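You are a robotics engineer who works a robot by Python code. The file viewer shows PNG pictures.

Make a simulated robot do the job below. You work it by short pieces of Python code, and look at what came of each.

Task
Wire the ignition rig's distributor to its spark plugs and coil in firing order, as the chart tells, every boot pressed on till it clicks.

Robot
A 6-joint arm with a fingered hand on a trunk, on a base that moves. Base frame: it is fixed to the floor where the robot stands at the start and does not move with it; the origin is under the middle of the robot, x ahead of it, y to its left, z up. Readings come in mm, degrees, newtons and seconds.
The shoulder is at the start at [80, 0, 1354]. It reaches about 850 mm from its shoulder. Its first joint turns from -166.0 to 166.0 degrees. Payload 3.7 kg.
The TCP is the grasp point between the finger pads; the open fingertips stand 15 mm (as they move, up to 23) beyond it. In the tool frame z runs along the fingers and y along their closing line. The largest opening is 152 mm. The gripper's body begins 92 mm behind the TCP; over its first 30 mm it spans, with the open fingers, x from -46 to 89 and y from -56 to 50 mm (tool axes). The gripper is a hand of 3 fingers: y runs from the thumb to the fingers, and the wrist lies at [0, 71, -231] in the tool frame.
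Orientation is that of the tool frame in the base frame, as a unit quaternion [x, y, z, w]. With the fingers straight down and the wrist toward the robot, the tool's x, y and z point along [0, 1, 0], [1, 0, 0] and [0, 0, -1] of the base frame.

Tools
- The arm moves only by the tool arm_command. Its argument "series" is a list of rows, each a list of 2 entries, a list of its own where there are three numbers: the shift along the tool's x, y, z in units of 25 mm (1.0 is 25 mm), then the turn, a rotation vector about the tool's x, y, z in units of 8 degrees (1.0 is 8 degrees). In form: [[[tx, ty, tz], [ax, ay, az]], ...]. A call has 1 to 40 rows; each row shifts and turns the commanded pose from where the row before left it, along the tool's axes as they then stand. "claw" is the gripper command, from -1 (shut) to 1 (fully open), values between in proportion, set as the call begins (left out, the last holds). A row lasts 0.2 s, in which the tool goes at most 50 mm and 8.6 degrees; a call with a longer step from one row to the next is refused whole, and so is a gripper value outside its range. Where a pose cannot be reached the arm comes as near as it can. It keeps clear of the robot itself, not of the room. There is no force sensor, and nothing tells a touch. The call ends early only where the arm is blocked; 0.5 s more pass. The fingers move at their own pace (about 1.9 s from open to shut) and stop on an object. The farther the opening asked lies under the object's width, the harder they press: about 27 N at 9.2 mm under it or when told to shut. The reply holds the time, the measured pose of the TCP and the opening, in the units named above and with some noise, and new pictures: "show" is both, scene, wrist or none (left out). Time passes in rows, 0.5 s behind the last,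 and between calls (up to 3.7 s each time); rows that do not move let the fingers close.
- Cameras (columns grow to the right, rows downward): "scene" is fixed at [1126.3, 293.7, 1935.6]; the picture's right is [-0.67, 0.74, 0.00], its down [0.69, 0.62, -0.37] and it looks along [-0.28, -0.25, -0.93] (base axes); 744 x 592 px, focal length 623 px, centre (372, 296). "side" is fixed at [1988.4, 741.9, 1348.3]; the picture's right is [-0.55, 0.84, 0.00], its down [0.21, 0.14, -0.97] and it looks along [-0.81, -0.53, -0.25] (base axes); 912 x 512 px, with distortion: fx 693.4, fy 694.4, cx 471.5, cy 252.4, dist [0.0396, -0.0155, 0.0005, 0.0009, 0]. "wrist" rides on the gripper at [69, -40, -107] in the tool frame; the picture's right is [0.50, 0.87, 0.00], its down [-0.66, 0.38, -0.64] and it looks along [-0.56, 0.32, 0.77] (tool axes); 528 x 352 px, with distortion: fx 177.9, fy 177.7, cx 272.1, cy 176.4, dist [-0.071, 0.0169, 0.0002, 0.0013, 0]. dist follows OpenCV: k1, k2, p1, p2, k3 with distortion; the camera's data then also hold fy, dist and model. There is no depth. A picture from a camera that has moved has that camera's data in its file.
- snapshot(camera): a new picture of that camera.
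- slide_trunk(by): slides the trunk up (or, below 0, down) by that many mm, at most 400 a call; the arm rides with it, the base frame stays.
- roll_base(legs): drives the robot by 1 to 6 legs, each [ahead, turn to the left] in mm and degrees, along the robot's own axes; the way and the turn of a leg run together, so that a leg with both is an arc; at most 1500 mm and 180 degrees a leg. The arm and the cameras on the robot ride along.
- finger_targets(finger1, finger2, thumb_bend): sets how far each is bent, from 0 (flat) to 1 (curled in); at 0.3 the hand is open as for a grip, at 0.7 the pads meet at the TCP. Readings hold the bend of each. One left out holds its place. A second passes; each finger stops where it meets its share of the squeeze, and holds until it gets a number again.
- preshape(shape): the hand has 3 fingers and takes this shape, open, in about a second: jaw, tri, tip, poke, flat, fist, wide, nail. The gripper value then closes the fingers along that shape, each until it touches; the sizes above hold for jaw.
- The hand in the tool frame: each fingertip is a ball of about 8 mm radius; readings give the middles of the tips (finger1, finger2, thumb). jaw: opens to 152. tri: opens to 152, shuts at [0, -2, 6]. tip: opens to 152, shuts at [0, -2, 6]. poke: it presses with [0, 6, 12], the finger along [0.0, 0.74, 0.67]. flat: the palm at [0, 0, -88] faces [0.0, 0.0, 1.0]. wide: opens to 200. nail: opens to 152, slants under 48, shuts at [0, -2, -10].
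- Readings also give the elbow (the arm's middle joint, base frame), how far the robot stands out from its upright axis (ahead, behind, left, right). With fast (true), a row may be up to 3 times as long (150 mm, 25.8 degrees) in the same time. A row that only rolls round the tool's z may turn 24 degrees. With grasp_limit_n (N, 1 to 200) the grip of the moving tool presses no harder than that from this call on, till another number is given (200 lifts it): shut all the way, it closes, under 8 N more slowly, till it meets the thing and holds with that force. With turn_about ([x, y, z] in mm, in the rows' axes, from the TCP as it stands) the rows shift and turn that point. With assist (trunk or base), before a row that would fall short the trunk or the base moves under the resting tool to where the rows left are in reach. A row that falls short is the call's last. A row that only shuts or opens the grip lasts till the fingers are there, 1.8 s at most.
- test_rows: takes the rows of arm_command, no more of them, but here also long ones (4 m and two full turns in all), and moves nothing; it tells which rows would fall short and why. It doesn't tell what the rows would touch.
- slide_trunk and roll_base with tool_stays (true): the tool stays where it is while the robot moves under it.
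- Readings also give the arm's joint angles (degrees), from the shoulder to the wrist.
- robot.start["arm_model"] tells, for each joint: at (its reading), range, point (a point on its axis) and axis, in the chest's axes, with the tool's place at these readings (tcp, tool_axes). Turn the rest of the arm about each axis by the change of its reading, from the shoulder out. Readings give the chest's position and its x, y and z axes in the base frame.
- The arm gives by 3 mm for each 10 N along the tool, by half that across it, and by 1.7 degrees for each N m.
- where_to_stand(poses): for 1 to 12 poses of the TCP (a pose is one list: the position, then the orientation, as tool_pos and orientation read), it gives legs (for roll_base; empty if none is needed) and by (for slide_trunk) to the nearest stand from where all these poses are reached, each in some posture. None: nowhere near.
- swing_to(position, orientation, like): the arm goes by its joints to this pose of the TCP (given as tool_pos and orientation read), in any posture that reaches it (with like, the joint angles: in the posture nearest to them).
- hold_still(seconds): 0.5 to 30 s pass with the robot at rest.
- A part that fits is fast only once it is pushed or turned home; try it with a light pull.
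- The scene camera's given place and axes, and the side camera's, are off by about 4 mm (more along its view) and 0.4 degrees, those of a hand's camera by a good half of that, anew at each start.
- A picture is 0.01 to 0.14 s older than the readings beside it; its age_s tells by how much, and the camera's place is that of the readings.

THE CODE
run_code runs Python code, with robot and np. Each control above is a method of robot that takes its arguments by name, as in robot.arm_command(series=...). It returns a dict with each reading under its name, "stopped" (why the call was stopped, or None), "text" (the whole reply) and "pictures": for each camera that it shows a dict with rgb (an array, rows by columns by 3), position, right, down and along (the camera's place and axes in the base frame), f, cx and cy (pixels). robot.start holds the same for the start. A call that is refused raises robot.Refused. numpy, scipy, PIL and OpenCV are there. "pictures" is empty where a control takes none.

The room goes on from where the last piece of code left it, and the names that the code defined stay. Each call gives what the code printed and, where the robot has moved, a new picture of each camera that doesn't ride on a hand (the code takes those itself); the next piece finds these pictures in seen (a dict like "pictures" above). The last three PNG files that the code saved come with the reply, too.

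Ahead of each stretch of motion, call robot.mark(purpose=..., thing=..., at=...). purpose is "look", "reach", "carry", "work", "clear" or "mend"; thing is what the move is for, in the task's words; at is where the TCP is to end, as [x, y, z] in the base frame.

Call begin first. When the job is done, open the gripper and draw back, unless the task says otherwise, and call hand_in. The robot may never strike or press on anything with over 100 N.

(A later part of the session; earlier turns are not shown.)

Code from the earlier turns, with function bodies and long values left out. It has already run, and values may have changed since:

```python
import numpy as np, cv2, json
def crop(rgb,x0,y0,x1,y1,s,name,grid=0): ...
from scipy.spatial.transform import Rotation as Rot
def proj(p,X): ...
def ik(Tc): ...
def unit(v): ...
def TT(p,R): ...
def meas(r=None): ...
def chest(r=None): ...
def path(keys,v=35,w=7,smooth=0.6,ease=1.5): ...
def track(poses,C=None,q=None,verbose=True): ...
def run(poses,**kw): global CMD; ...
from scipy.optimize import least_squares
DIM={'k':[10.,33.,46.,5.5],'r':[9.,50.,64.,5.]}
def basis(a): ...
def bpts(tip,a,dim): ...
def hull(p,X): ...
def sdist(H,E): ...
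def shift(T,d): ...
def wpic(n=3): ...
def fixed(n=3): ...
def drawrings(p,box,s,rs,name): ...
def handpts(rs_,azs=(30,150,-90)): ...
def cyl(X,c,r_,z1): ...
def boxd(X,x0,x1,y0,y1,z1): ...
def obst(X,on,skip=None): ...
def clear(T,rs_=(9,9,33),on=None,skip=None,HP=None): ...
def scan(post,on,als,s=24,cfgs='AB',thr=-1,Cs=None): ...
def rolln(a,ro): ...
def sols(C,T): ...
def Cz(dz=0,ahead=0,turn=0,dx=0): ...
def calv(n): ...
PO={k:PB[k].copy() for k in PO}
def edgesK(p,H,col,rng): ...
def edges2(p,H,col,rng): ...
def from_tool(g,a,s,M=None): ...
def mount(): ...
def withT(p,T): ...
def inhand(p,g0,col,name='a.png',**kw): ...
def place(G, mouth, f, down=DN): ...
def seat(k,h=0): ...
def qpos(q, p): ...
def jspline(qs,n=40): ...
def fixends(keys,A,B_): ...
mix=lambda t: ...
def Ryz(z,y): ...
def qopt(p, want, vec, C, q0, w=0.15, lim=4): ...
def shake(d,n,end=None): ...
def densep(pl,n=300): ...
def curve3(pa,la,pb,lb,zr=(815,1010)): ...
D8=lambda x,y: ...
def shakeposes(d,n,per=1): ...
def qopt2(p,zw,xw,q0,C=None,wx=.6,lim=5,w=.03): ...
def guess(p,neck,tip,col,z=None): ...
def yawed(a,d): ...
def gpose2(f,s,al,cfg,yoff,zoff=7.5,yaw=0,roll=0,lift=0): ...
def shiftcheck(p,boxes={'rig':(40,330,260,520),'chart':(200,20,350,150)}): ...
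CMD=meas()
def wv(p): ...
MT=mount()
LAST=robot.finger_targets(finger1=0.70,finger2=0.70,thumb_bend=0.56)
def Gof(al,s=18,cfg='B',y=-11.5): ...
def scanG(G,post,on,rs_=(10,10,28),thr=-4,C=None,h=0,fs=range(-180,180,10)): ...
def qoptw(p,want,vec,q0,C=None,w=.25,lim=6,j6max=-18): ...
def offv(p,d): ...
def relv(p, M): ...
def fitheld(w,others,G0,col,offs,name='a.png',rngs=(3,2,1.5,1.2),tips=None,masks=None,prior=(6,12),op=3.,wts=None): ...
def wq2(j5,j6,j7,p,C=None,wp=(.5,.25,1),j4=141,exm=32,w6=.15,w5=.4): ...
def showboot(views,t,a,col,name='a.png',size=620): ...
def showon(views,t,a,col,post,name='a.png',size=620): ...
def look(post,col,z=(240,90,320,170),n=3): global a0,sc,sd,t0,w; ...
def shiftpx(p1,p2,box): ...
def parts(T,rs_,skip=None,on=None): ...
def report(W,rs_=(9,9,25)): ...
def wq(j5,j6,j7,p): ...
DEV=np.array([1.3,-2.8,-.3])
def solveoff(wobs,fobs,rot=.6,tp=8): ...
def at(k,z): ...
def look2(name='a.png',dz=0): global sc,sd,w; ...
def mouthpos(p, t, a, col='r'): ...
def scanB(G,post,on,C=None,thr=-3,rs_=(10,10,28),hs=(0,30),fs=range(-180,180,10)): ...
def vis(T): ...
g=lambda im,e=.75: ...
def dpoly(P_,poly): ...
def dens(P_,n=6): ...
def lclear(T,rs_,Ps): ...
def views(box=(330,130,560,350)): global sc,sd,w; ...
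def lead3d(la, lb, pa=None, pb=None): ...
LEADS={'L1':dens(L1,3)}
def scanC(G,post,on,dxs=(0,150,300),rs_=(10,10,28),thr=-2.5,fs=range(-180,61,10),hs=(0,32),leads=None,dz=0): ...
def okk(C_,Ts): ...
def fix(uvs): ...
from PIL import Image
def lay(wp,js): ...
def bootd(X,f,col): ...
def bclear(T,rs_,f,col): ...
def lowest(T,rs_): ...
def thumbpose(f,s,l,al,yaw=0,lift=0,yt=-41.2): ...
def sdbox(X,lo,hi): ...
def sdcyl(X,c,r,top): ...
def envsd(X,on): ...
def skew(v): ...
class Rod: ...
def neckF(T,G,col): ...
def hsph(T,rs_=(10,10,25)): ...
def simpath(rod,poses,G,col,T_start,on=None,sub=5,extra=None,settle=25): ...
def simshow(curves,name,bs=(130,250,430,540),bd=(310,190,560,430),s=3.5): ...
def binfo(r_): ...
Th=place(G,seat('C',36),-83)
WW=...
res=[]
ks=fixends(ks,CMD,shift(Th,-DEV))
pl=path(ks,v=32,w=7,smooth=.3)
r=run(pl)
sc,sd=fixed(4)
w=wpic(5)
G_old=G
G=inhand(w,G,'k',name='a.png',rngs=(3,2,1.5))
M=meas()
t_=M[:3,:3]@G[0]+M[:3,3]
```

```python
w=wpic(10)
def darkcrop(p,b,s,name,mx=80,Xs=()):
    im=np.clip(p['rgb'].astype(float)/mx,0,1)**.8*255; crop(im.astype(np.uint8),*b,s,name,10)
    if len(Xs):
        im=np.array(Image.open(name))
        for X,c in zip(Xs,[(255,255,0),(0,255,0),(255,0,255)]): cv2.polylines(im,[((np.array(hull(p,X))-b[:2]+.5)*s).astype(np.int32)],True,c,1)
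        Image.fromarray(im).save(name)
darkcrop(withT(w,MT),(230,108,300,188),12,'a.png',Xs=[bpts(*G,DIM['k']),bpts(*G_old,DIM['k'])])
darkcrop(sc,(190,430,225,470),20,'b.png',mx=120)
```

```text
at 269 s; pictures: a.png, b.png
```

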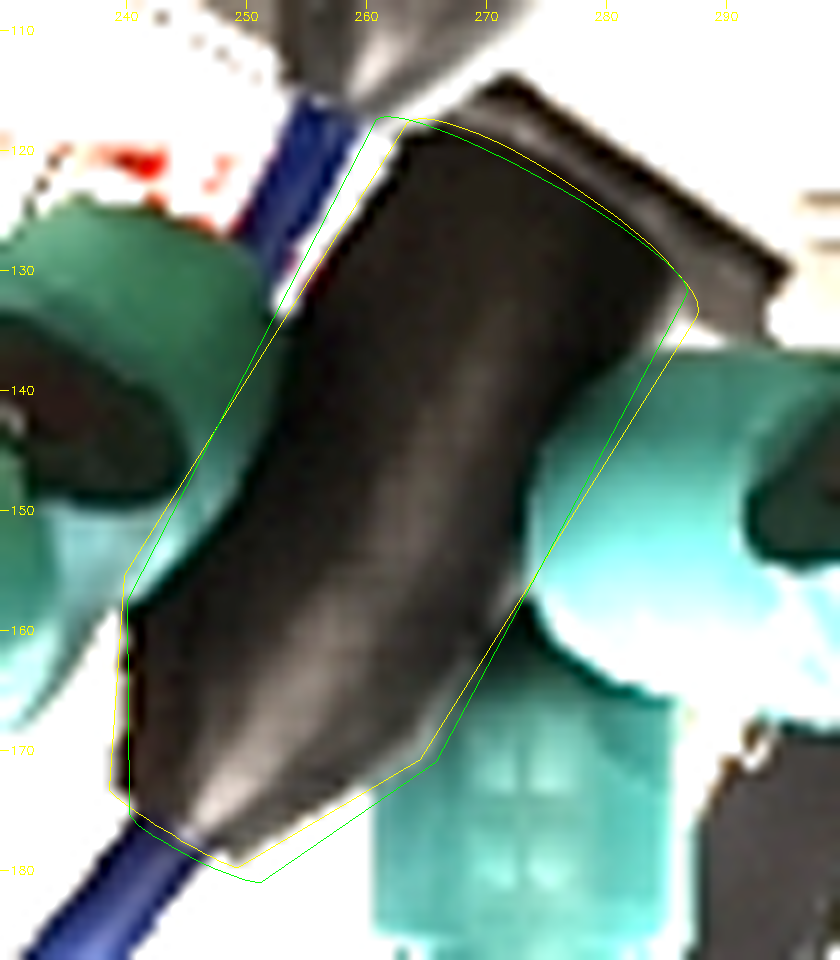

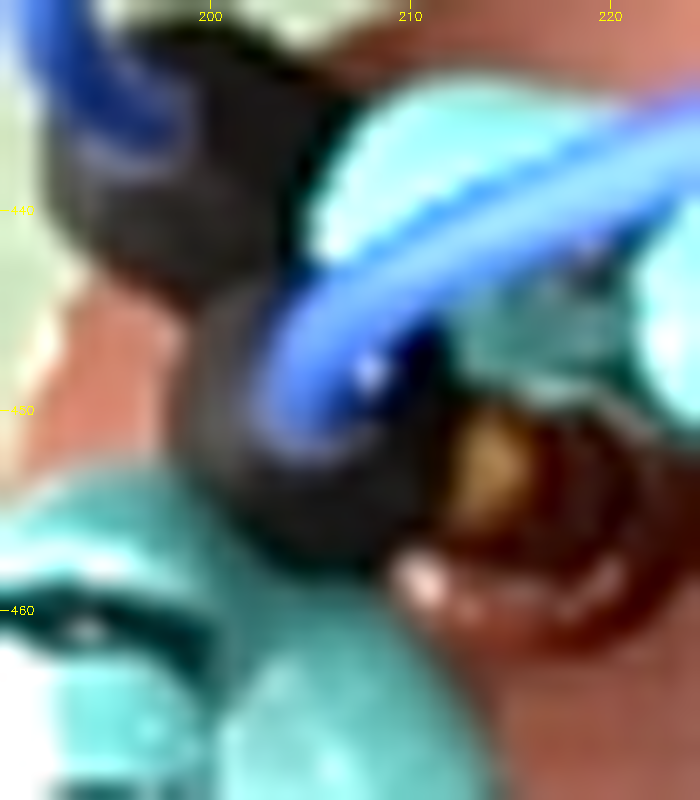

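```python
def fitpts(w,G0,col,pts,prior=(4,8),f12=(18.7,18.)):
    p=withT(w,MT); tip,a=np.array(G0[0],float),unit(G0[1]); u,v=basis(a); dim=DIM[col]; mid=tip-a*dim[2]/2; ft=np.array(LAST['fingertips']); pts=np.array(pts,float)
    def un(x):
        aa=unit(a+np.radians(x[3])*u+np.radians(x[4])*v); return mid+x[:3]+aa*dim[2]/2,aa
    def f(x):
        t,aa=un(x); d=ft-t; rad=np.linalg.norm(d-np.outer(d@aa,aa),axis=1)
        return np.r_[sdist(hull(p,bpts(t,aa,dim)),pts)/.3,x[:3]/prior[0]*2,x[3:]/prior[1]*2,(rad[:2]-f12)/.7]
    s=least_squares(f,np.zeros(5)); t,aa=un(s.x); print('mouth',t,'axis',aa*100,'rms',np.sqrt(np.mean((s.fun[:len(pts)]*.3)**2))); return t,aa
G=fitpts(w,G_old,'k',[(262,119.3),(258,125.3),(254,131.8),(265,118.3),(270,119.3),(276,122.2),(281.5,126.3),(285,130),(284.8,133),(282.8,136),(272,157),(268,164.5),(265,169),(257,174.5),(250,178.8),(239.6,159),(239.2,166),(238.9,173)])
nk=G[0]-G[1]*46.1
Mt=solveoff([(PO['C'],(280.7,102.2)),(PO['T1'],(318.7,75.3)),(PO['T2'],(320.5,110)),(PO['T4'],(249.8,52.3))],[(sc,nk,(204.7,450),.7),(sd,nk,(370.8,293),.7)])
t_=Mt[:3,:3]@G[0]+Mt[:3,3]; print('mouth-seat',t_-seat('C'),'axis',Mt[:3,:3]@G[1]*100, 'side neck pred',proj(sd,meas()[:3,:3]@nk+meas()[:3,3]))
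ft=np.array(LAST['fingertips'])@Mt[:3,:3].T+Mt[:3,3]; print([proj(sd,x) for x in ft],[proj(sc,x) for x in ft])
```

```text
mouth [14.  -9.4 29.2] axis [74.3 12.5 65.7] rms 0.3399788664290144
offset [ 2.1  2.6  2.2 -0.8 -0.5  0.3] res [-0.2 -1.3 -1.1  0.3 -0.2 -0.2  1.8  1.1 -1.1 -1.1 -2.8 -0.4]
mouth-seat [ 6.4 -5.7 38. ] axis [ 12.3 -19.9 -97.2] side neck pred [368.4 293.4]
[array([366.2, 314.8]), array([362.6, 305.9]), array([372.9, 304.5])] [array([203.9, 465.4]), array([198.3, 461.9]), array([212.3, 444.7])]
at 269 s; pictures: none, as the robot has not moved
```

```python
def fitall(w,G0,col,wpts,others,wobs,prior=(6,15),f12=(18.7,18.),rot=.6,tp=6):
    # others: (view, outline points, neck px or None); wobs: (world point, wrist px)
    M=w['tool']; p=withT(w,MT); tip,a=np.array(G0[0],float),unit(G0[1]); u,v=basis(a); dim=DIM[col]; mid=tip-a*dim[2]/2; ft=np.array(LAST['fingertips']); wpts=np.array(wpts,float)
    def un(x):
        aa=unit(a+np.radians(x[3])*u+np.radians(x[4])*v); return mid+x[:3]+aa*dim[2]/2,aa,TT(M[:3,3]+x[5:8],Rot.from_rotvec(np.radians(x[8:11])).as_matrix()@M[:3,:3])
    def f(x):
        t,aa,T=un(x); d=ft-t; rad=np.linalg.norm(d-np.outer(d@aa,aa),axis=1); X=bpts(t,aa,dim); Xw=X@T[:3,:3].T+T[:3,3]
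        o=[sdist(hull(p,X),wpts)/.35,x[:3]/prior[0]*2,x[3:5]/prior[1]*2,(rad[:2]-f12)/.7,x[5:8]/tp,x[8:11]/rot,x[11:]/.8]
        vw=withT(w,T@MT); o+=[(proj(vw,np.array(Xp,float))-uv)/.5 for Xp,uv in wobs]
        for i,(pv,pts,nk) in enumerate(others):
            of=x[11+2*i:13+2*i]
            if len(pts): o.append(sdist(hull(pv,Xw),np.array(pts,float)+of)/.4)
            if nk is not None: o.append((proj(pv,T[:3,:3]@(t-aa*dim[2])+T[:3,3])-nk-of)/.5)
        return np.concatenate(o)
    s=least_squares(f,np.zeros(11+2*len(others)),loss='soft_l1',f_scale=2); t,aa,T=un(s.x)
    print('G',t,aa*100,'tilt',round(np.degrees(np.arcsin(aa[2])),1),'pose off',s.x[5:11],'px off',s.x[11:],'cost',round(s.cost,1)); print('world mouth',T[:3,:3]@t+T[:3,3],'axis',T[:3,:3]@aa*100); return (t,aa),T
WP_=[(262,119.3),(258,125.3),(254,131.8),(265,118.3),(270,119.3),(276,122.2),(281.5,126.3),(285,130),(284.8,133),(282.8,136),(272,157),(268,164.5),(265,169),(257,174.5),(250,178.8),(239.6,159),(239.2,166),(238.9,173)]
G,Mt=fitall(w,G,'k',WP_,[(sc,[(197.7,449),(199,444.5),(200.5,455),(203.5,457.6),(207,458.5),(211.8,453),(211.3,455.5)],(204.7,450)),(sd,[(374.6,301),(374.6,305)],(370.8,293))],[(PO['C'],(280.7,102.2)),(PO['T1'],(318.7,75.3)),(PO['T2'],(320.5,110)),(PO['T4'],(249.8,52.3))])
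for f_ in (-90,-85,-80,-75,-70):
    for h in (0,25):
        T=place(G,seat('C',h),f_); print(f_,h,T[:3,3],[q.round().tolist() for q in ik(np.linalg.inv(chest())@T)],parts(T,(10,10,26),skip='C') if h==0 else '',lclear(T,(10,10,26),LEADS['L1']))
```

```text
G [13.5 -9.3 29.5] [71.3 13.2 68.8] tilt 43.5 pose off [ 2.5  1.4  1.8 -0.4 -0.2  0.1] px off [-1.4  0.7 -1.1 -0.1] cost 29.4
world mouth [1205.7   19.2  965.9] axis [ 13.1 -23.3 -96.4]
-90 0 [1210.6   39.8  956.8] [[-61.0, 23.0, 0.0, 86.0, -69.0, -112.0, -48.0]] {'f1': (7.9, 'T1'), 'f2': (19.0, 'T2'), 'th': (19.6, 'T4'), 'palm': (85.6, 'T1'), 'wrist': (157.7, 'T1'), 'cam': (100.7, 'T1')} 32.7
-90 25 [1210.6   39.8  981.8] [[-61.0, 24.0, 0.0, 90.0, -71.0, -114.0, -53.0]]  30.5
-85 0 [1209.3   40.8  956.8] [[-60.0, 20.0, 0.0, 91.0, -68.0, -108.0, -52.0]] {'f1': (6.0, 'T1'), 'f2': (19.4, 'T2'), 'th': (19.3, 'T4'), 'palm': (85.2, 'T1'), 'wrist': (157.0, 'T1'), 'cam': (101.9, 'T1')} 31.7
-85 25 [1209.3   40.8  981.8] [[-60.0, 22.0, 0.0, 94.0, -70.0, -110.0, -57.0]]  29.5
-80 0 [1208.    41.6  956.8] [[-60.0, 17.0, 0.0, 95.0, -67.0, -104.0, -56.0]] {'f1': (4.4, 'T1'), 'f2': (19.8, 'T2'), 'th': (19.0, 'T4'), 'palm': (85.1, 'T1'), 'wrist': (156.6, 'T1'), 'cam': (103.5, 'T1')} 30.7
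-80 25 [1208.    41.6  981.8] [[-60.0, 19.0, 0.0, 99.0, -68.0, -106.0, -61.0]]  28.3
-75 0 [1206.7   42.4  956.8] [[-59.0, 15.0, 0.0, 99.0, -65.0, -100.0, -59.0]] {'f1': (3.4, 'T1'), 'f2': (20.4, 'T2'), 'th': (18.8, 'T4'), 'palm': (85.3, 'T1'), 'wrist': (156.4, 'T1'), 'cam': (104.7, 'cap')} 29.6
-75 25 [1206.7   42.4  981.8] [[-59.0, 16.0, 0.0, 103.0, -66.0, -102.0, -64.0]]  27.1
-70 0 [1205.3   43.   956.8] [[-58.0, 12.0, 0.0, 103.0, -63.0, -95.0, -63.0]] {'f1': (2.9, 'T1'), 'f2': (21.1, 'T2'), 'th': (18.7, 'T4'), 'palm': (85.7, 'T1'), 'wrist': (156.4, 'T1'), 'cam': (104.7, 'cap')} 28.4
-70 25 [1205.3   43.   981.8] [[-58.0, 14.0, 0.0, 107.0, -64.0, -97.0, -68.0]]  25.9
at 269 s; pictures: none, as the robot has not moved
```

```python
def corr(Tdes,Mt,C0=None):
    C0=CMD if C0 is None else C0; return TT(Tdes[:3,3]+C0[:3,3]-Mt[:3,3],C0[:3,:3]@Mt[:3,:3].T@Tdes[:3,:3])
Td=place(G,seat('C',27),-80); pl=path([CMD,corr(Td,Mt)],v=8,w=4,smooth=0,ease=1); track(pl)
robot.mark(purpose="carry",thing="coil lead's black boot to centre tower C",at=Td[:3,3].round().tolist())
r=run(pl); print(r['fingertips'])
sc,sd=fixed(4); w=wpic(8)
darkcrop(withT(w,MT),(230,75,310,188),9,'a.png',mx=110,Xs=[bpts(*G,DIM['k'])]); crop(g(w['rgb'],.6),232,35,352,185,6,'c.png',10)
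darkcrop(sc,(192,432,232,472),20,'b.png',mx=130)
for k in ('C','T1','T2','T4'): print(k,proj(wv(w),PO[k]),proj(sc,PO[k]))
```

```text
rows 6 maxstep 4.5 minmarg 8.5 end [ -59.4   18.4    0.    99.9  -68.4 -106.4  -61.8]
t 270.3 pos [1206.1, 39.1, 982.6] dev [ 2.5 -3.5 -0.1] ang [ 0.  -0.2  0.1] q [-59.0, 18.8, 0.0, 99.2, -68.0, -106.0, -61.6] stopped None
[[8.1, 5.2, 7.5], [-6.9, 4.7, 6.2], [0.0, -25.7, 11.0]]
C [279.6 122.6] [213.  453.1]
T1 [321.7 101.2] [230.  470.2]
T2 [310.  134.7] [198.1 471. ]
T4 [258.7  75.6] [232. 438.]
at 271 s; pictures: scene, side, a.png, c.png, b.png
```

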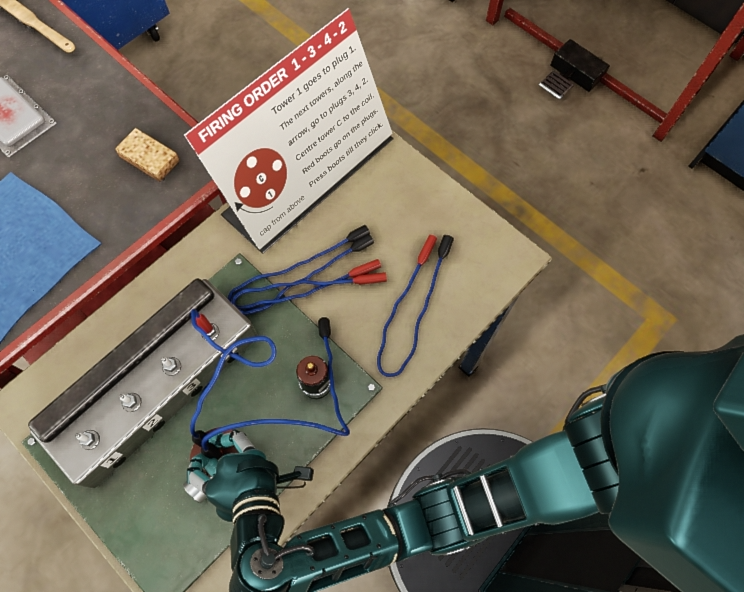

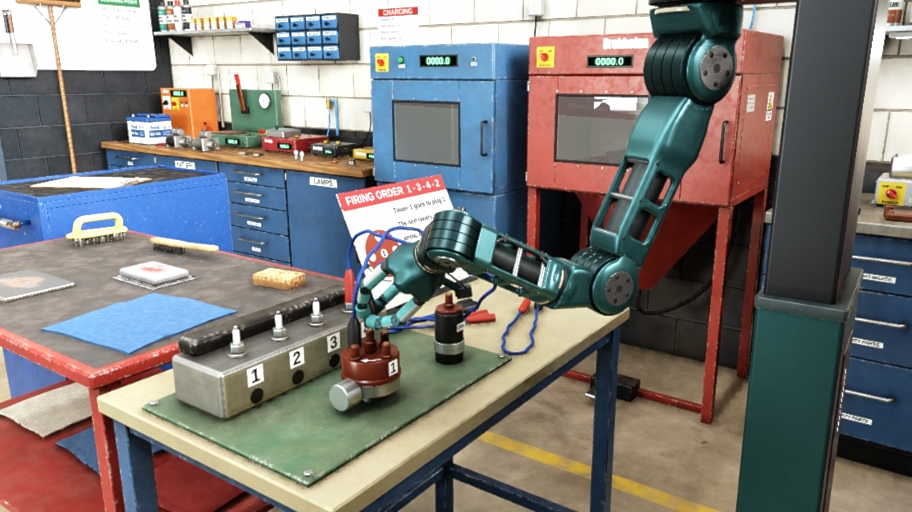

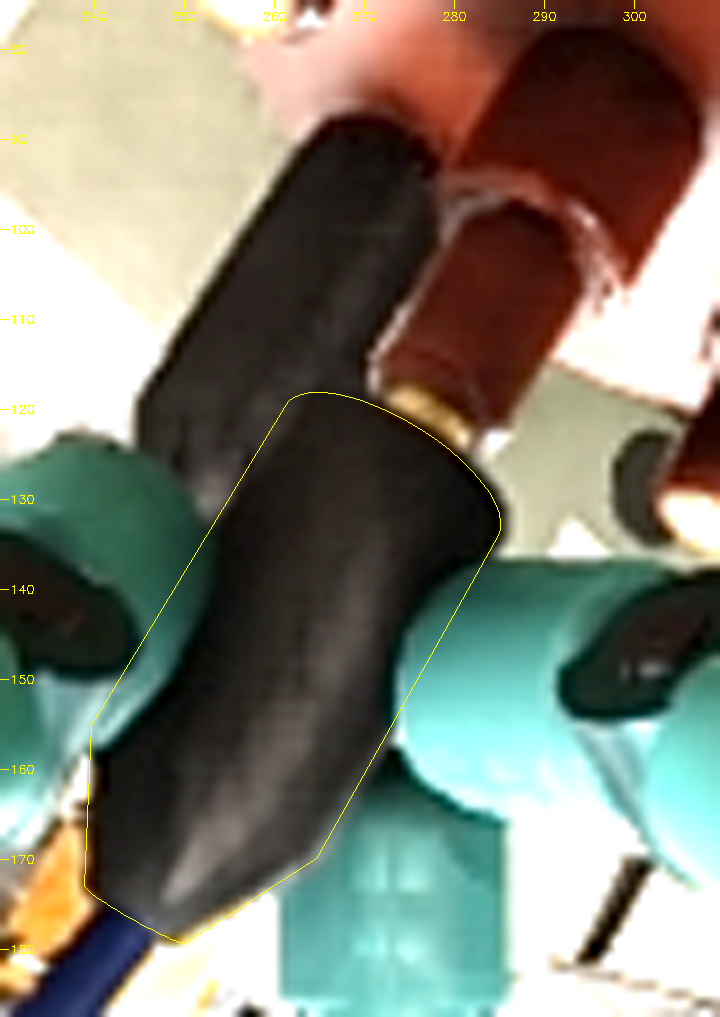

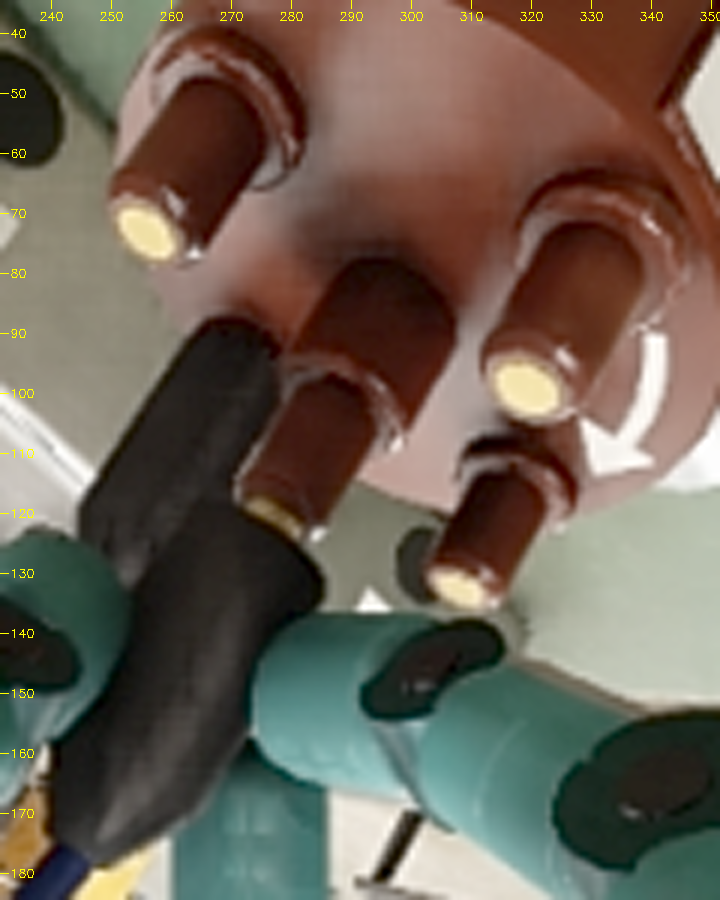

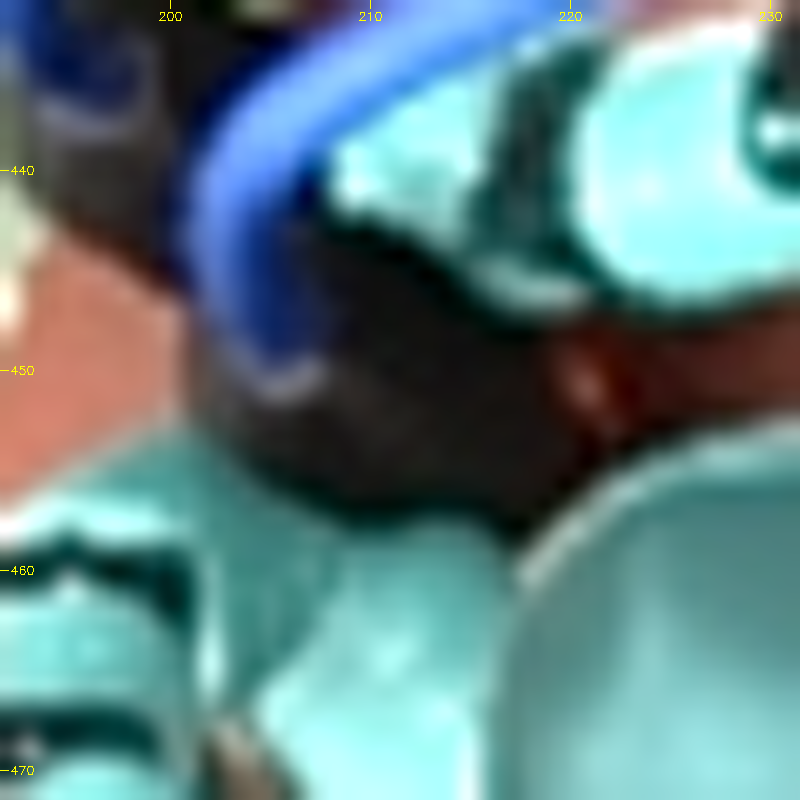

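```python
WP2=[(262.2,119.3),(258,125.3),(254,131.8),(265,118.3),(270,119),(276,122),(281.5,126),(284.7,129.5),(285.7,132.5),(283.8,136),(272,157),(268,164.5),(265,169),(257,174.5),(250,178.8),(239.6,159),(239.2,166),(238.9,173)]
G,Mt=fitall(w,G,'k',WP2,[(sc,[(200.6,449),(202.3,453.3),(219,450.5),(219.7,454)],(205.5,448))],[(PO['C'],(277.3,121)),(PO['T1'],(319.3,98.8)),(PO['T2'],(307.8,132.2)),(PO['T4'],(255.8,73.2))],prior=(2,5))
print(Mt[:3,:3]@G[0]+Mt[:3,3]-seat('C'))
crop(g(sd['rgb'],.6),340,275,400,365,11,'c.png',10); print(proj(sd,Mt[:3,:3]@(G[0]-G[1]*46.1)+Mt[:3,3]),proj(sd,Mt[:3,:3]@(G[0])+Mt[:3,3]))
```

```text
G [13.4 -8.9 29.5] [69.1 15.1 70.7] tilt 45.0 pose off [ 1.6  1.5  0.7 -0.1 -0.6  0.3] px off [-1.  -0.1] cost 12.8
world mouth [1199.3   25.5  954.4] axis [  3.5  -1.6 -99.9]
[ 0.4 -0.8 26.4]
[368.2 298.3] [368.4 325.8]
at 271 s; pictures: c.png
```

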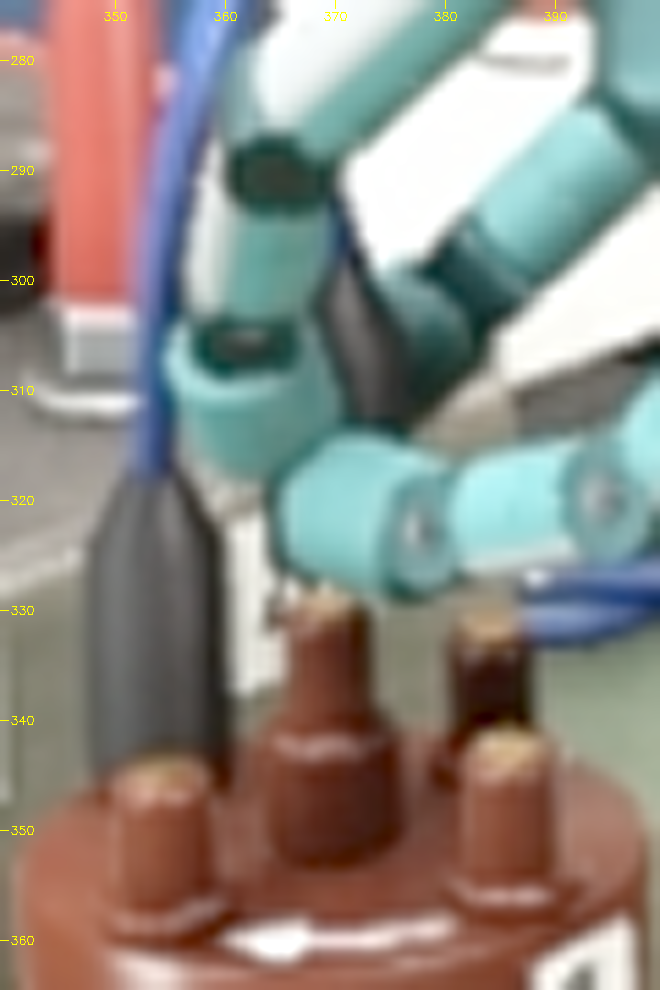

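```python
def down(d,v=4,lat=(0,0)):
    r=run(path([CMD,shift(CMD,[lat[0],lat[1],-d])],v=v,w=3,smooth=0,ease=.8)); print('  tips',r['fingertips']); return r
robot.mark(purpose="work",thing="press the coil lead's boot onto tower C",at=place(G,seat('C'),-80)[:3,3].round().tolist())
dv0=meas()[:3,3]-CMD[:3,3]
down(15,lat=(-.3,0))
w=wpic(5); sc,sd=fixed(3)
darkcrop(withT(w,MT),(230,75,310,188),9,'a.png',mx=110,Xs=[bpts(*G,DIM['k'])]); crop(g(sd['rgb'],.6),340,285,400,375,11,'c.png',10)
```

```text
t 272.1 pos [1204.4, 39.8, 968.9] dev [ 1.1 -2.8  1.2] ang [ 0.  -0.2  0.1] q [-59.0, 18.0, 0.0, 97.2, -67.4, -104.9, -58.7] stopped None
  tips [[8.1, 5.2, 7.5], [-6.9, 4.7, 6.2], [0.0, -25.7, 11.0]]
at 272 s; pictures: scene, side, a.png, c.png
```

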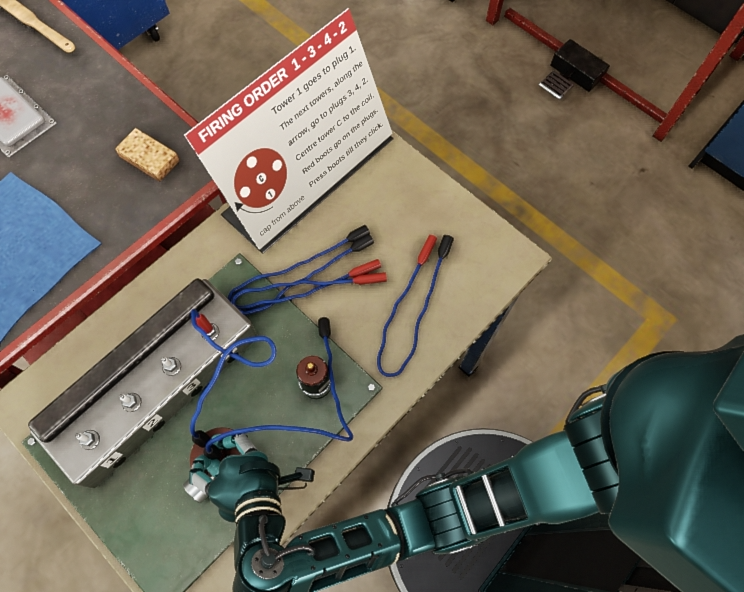

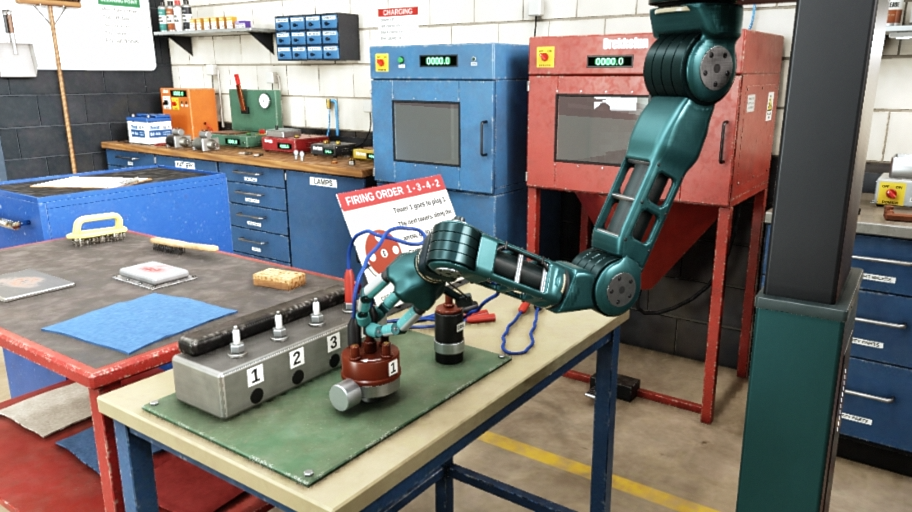

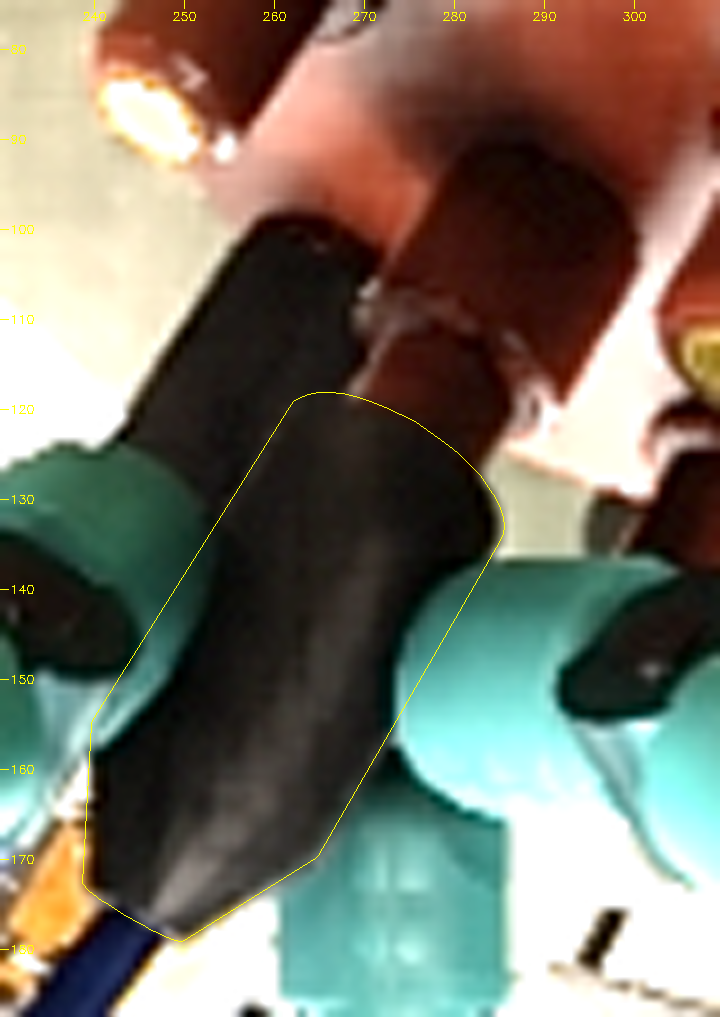

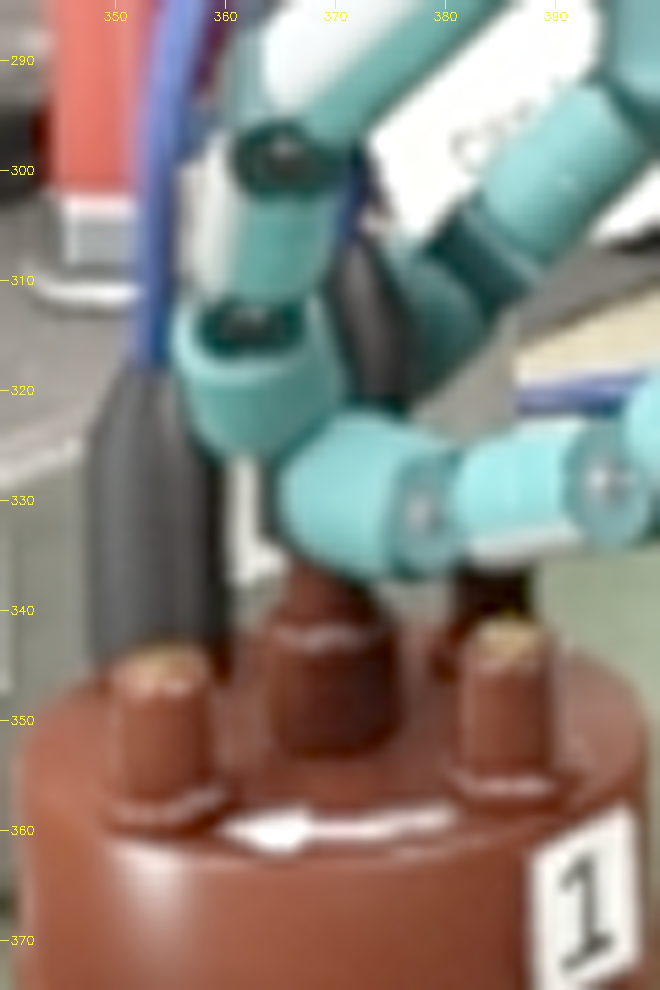

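```python
down(15,v=3.5)
w=wpic(5); sc,sd=fixed(3); w_a=w
darkcrop(withT(w,MT),(230,85,320,188),9,'a.png',mx=110,Xs=[bpts(*G,DIM['k'])]); crop(g(sd['rgb'],.6),340,285,400,375,11,'c.png',10)
```

```text
t 273.8 pos [1205.6, 39.0, 960.5] dev [ 2.3 -3.6  7.8] ang [-0.8 -0.1  0. ] q [-59.2, 17.5, 0.0, 95.4, -67.3, -103.7, -56.1] stopped None
  tips [[7.5, 3.8, 5.1], [-8.4, 5.2, 7.6], [0.0, -25.7, 11.0]]
at 274 s; pictures: scene, side, a.png, c.png
```

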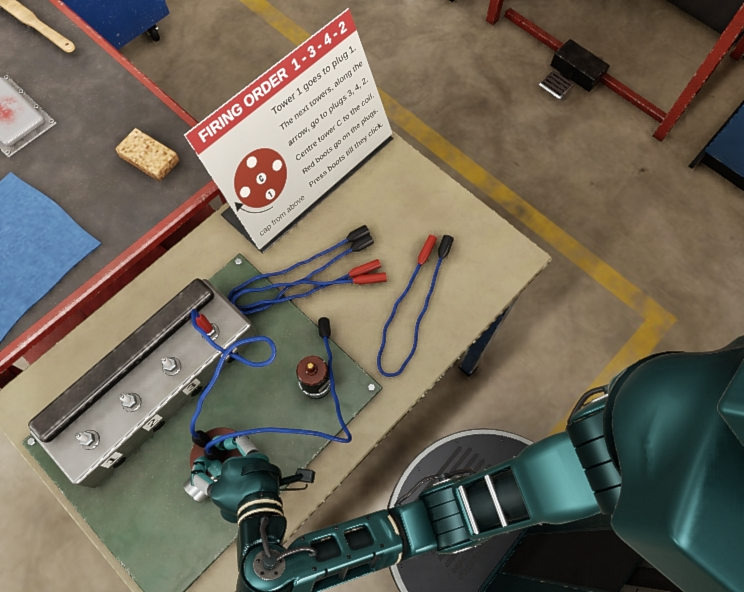

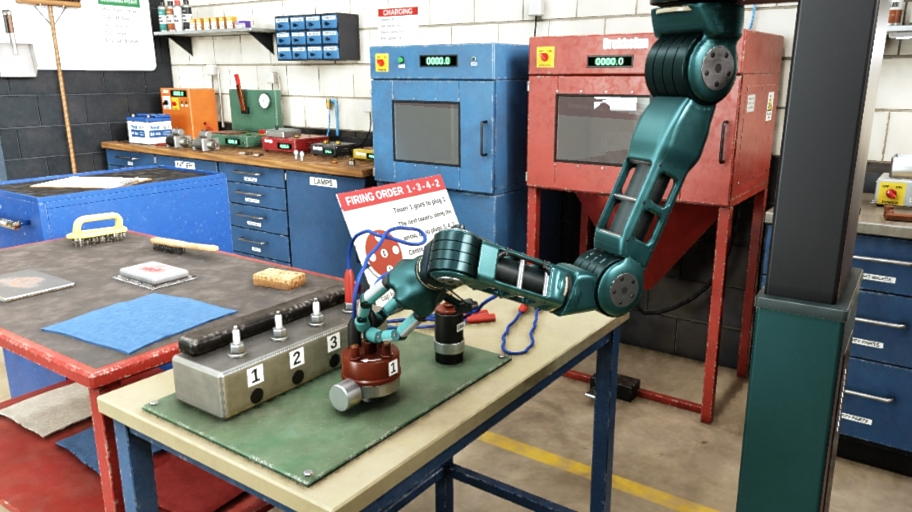

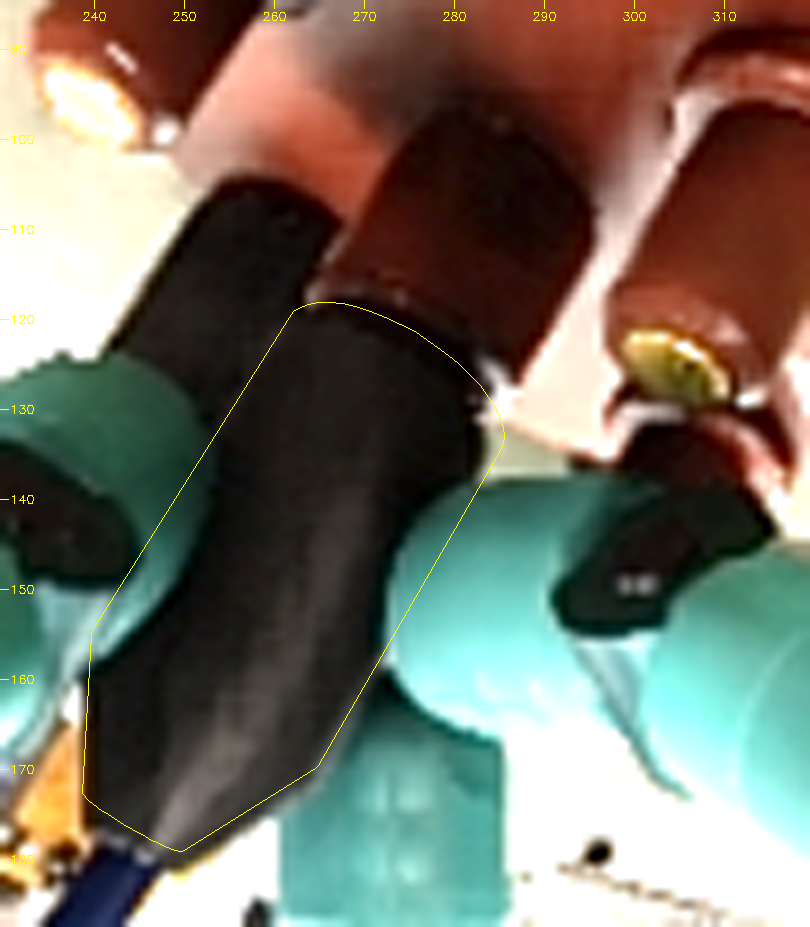

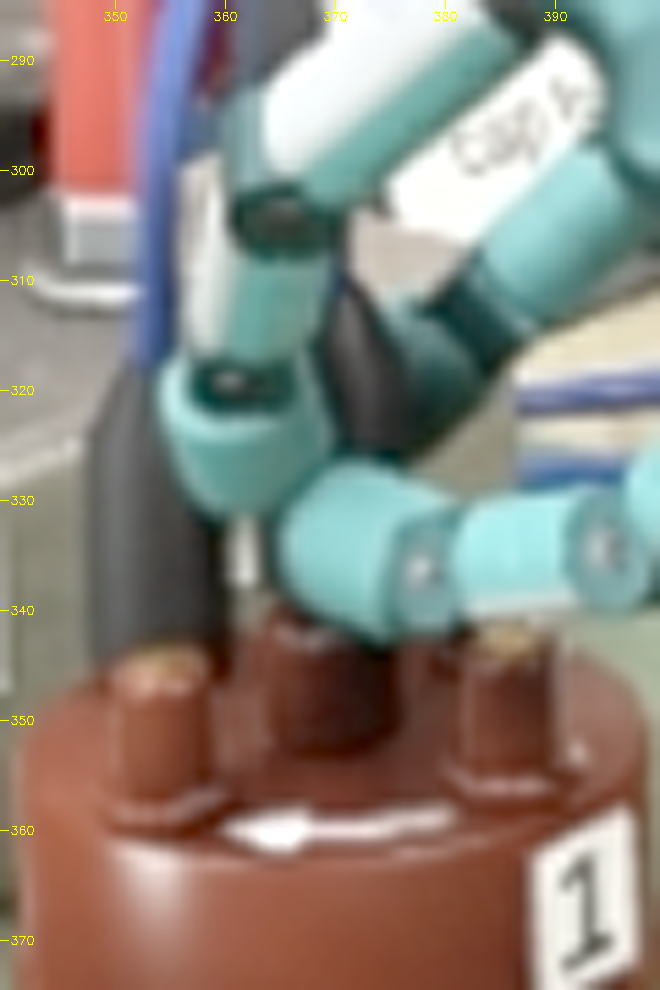

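```python
down(3.5,v=2)
w=wpic(5); sc,sd=fixed(3); w_b=w
darkcrop(withT(w,MT),(230,85,320,188),9,'a.png',mx=110,Xs=[bpts(*G,DIM['k'])]); crop(g(sd['rgb'],.6),340,285,400,375,11,'c.png',10)
```

```text
t 274.8 pos [1206.3, 39.5, 959.4] dev [ 3.  -3.1 10.2] ang [-0.9 -0.4 -0. ] q [-59.2, 17.5, 0.0, 95.0, -67.2, -103.5, -55.6] stopped None
  tips [[8.3, 4.5, 7.3], [-7.7, 4.8, 6.0], [0.0, -25.7, 11.0]]
at 275 s; pictures: scene, side, a.png, c.png
```

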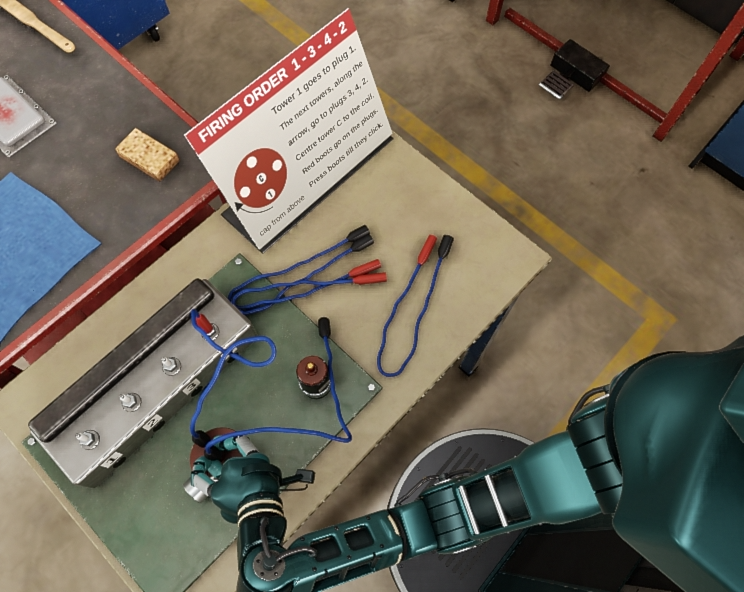

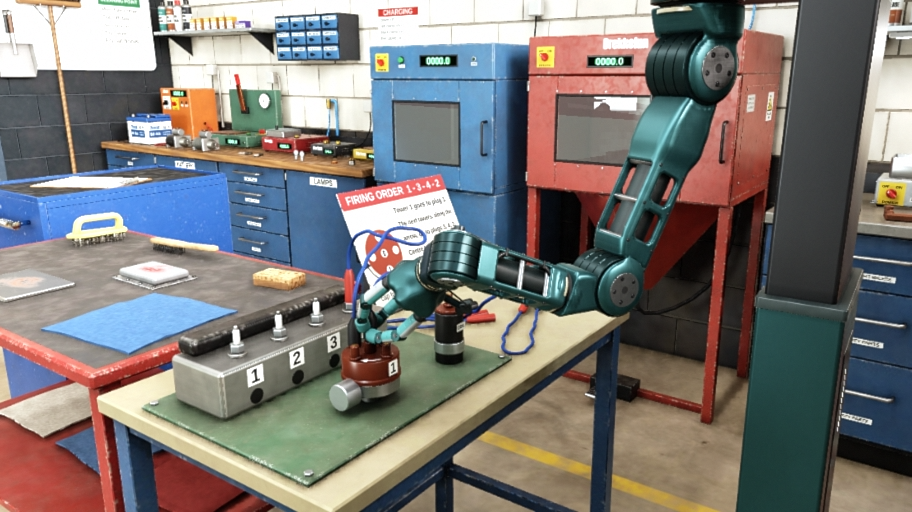

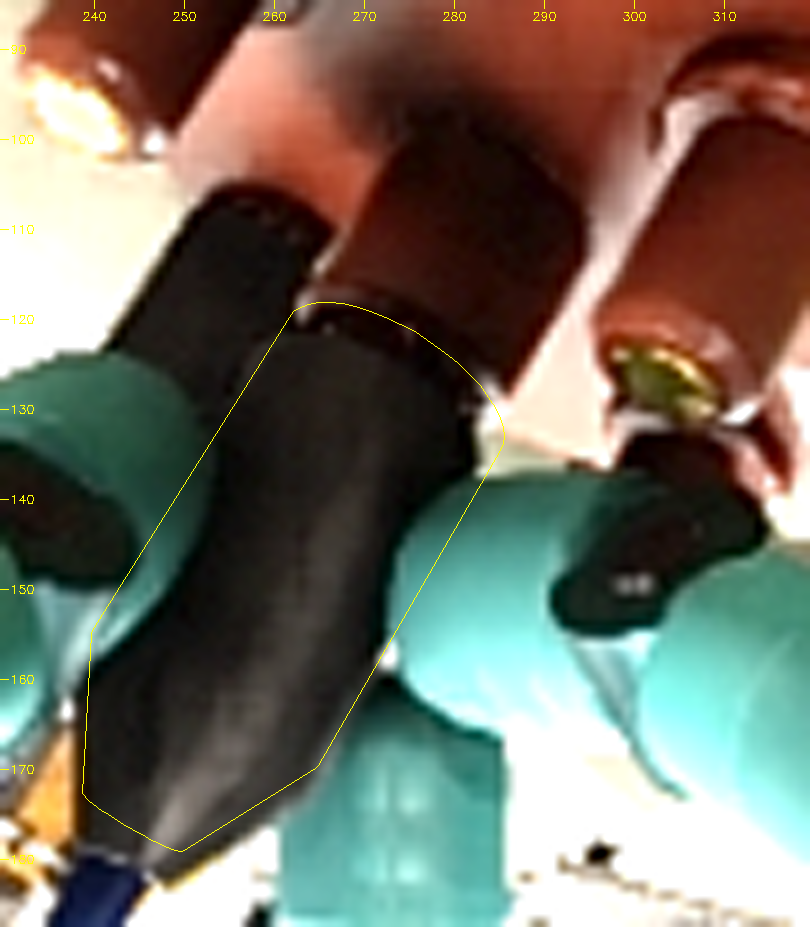

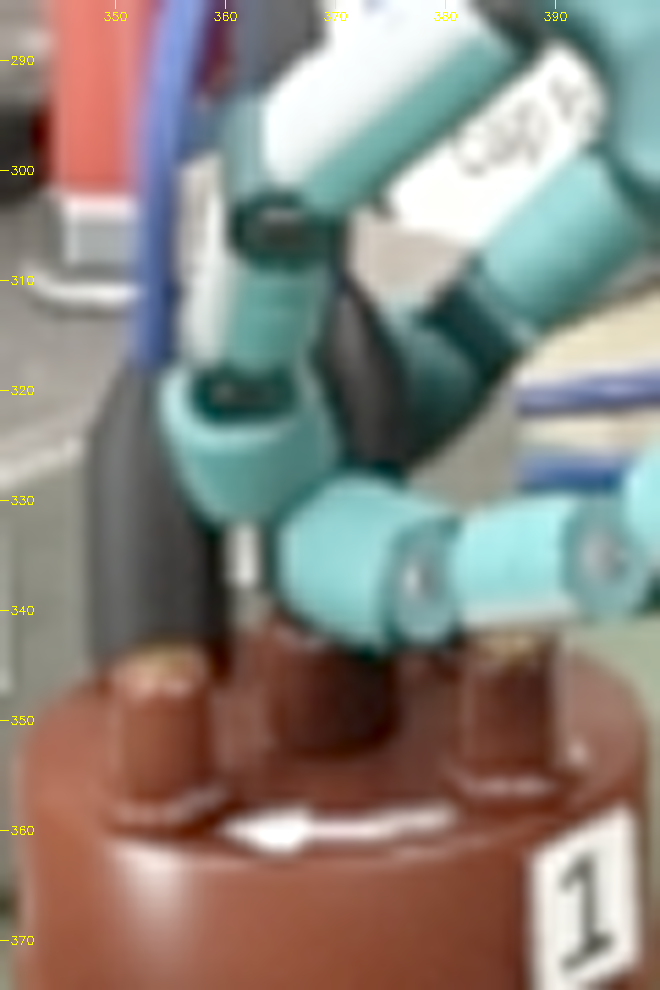

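```python
sc,sd=fixed(10); w=wpic(10)
for k in ('C','T3'):
    print(k,[(h,proj(sd,seat(k,46.1+h)).round(1).tolist()) for h in (0,3,6)])
crop(g(sd['rgb'],.7),343,300,383,360,16,'c.png',5)
darkcrop(w,(240,92,305,145),15,'a.png',mx=70)
```

```text
C [(0, [368.4, 314.2]), (3, [368.4, 312.4]), (6, [368.3, 310.6])]
T3 [(0, [352.9, 318.5]), (3, [352.9, 316.7]), (6, [352.8, 315.0])]
at 275 s; pictures: c.png, a.png
```

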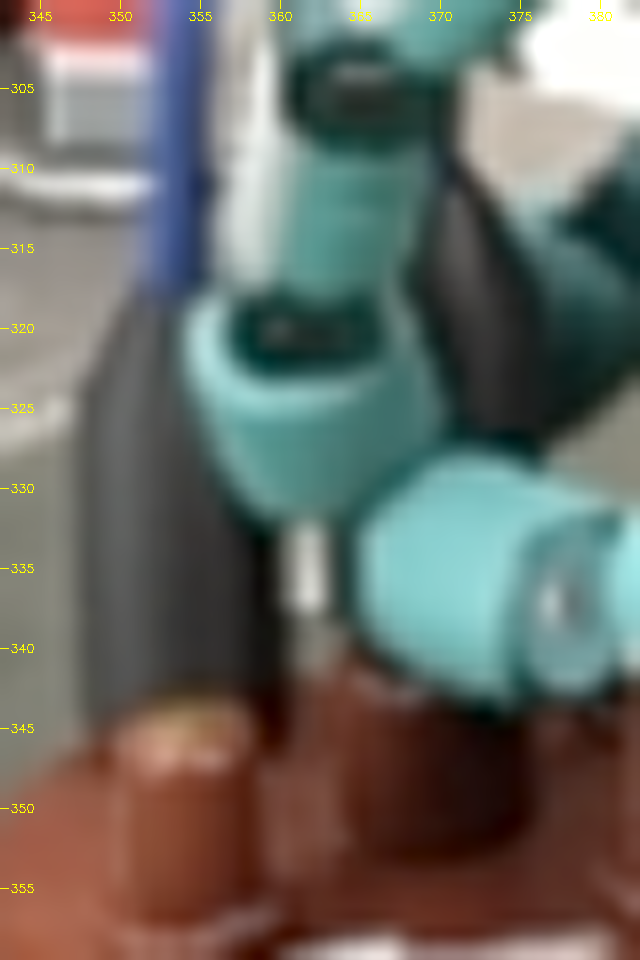

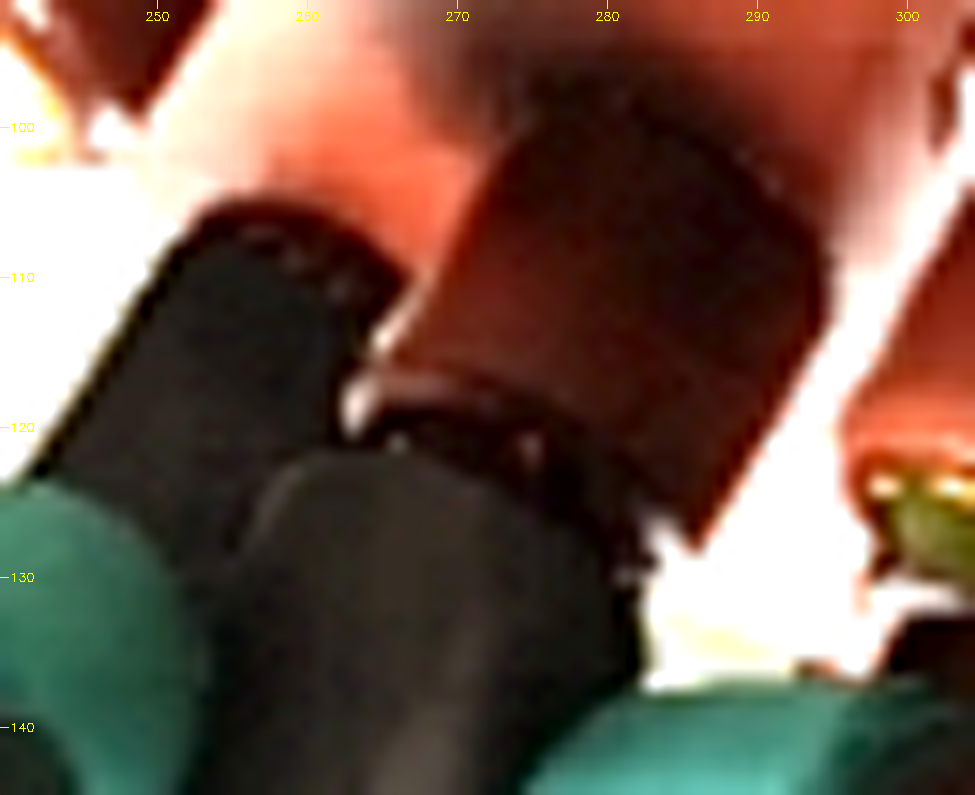

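```python
r=run([shift(CMD,[0,0,-3.5])]); print(r['fingertips'])
w=wpic(6); sc,sd=fixed(5); w_c=w
crop(g(sd['rgb'],.7),343,300,393,360,14,'c.png',5)
darkcrop(w,(230,92,320,188),10,'a.png',mx=90)
```

```text
t 275.3 pos [1205.7, 40.0, 956.7] dev [ 2.4 -2.6 11. ] ang [-1.1 -0.4  0.1] q [-59.2, 17.4, 0.0, 94.4, -67.1, -103.3, -54.9] stopped None
[[7.2, 3.9, 7.1], [-7.6, 3.6, 6.5], [-0.2, -27.2, 12.3]]
at 275 s; pictures: scene, side, c.png, a.png
```

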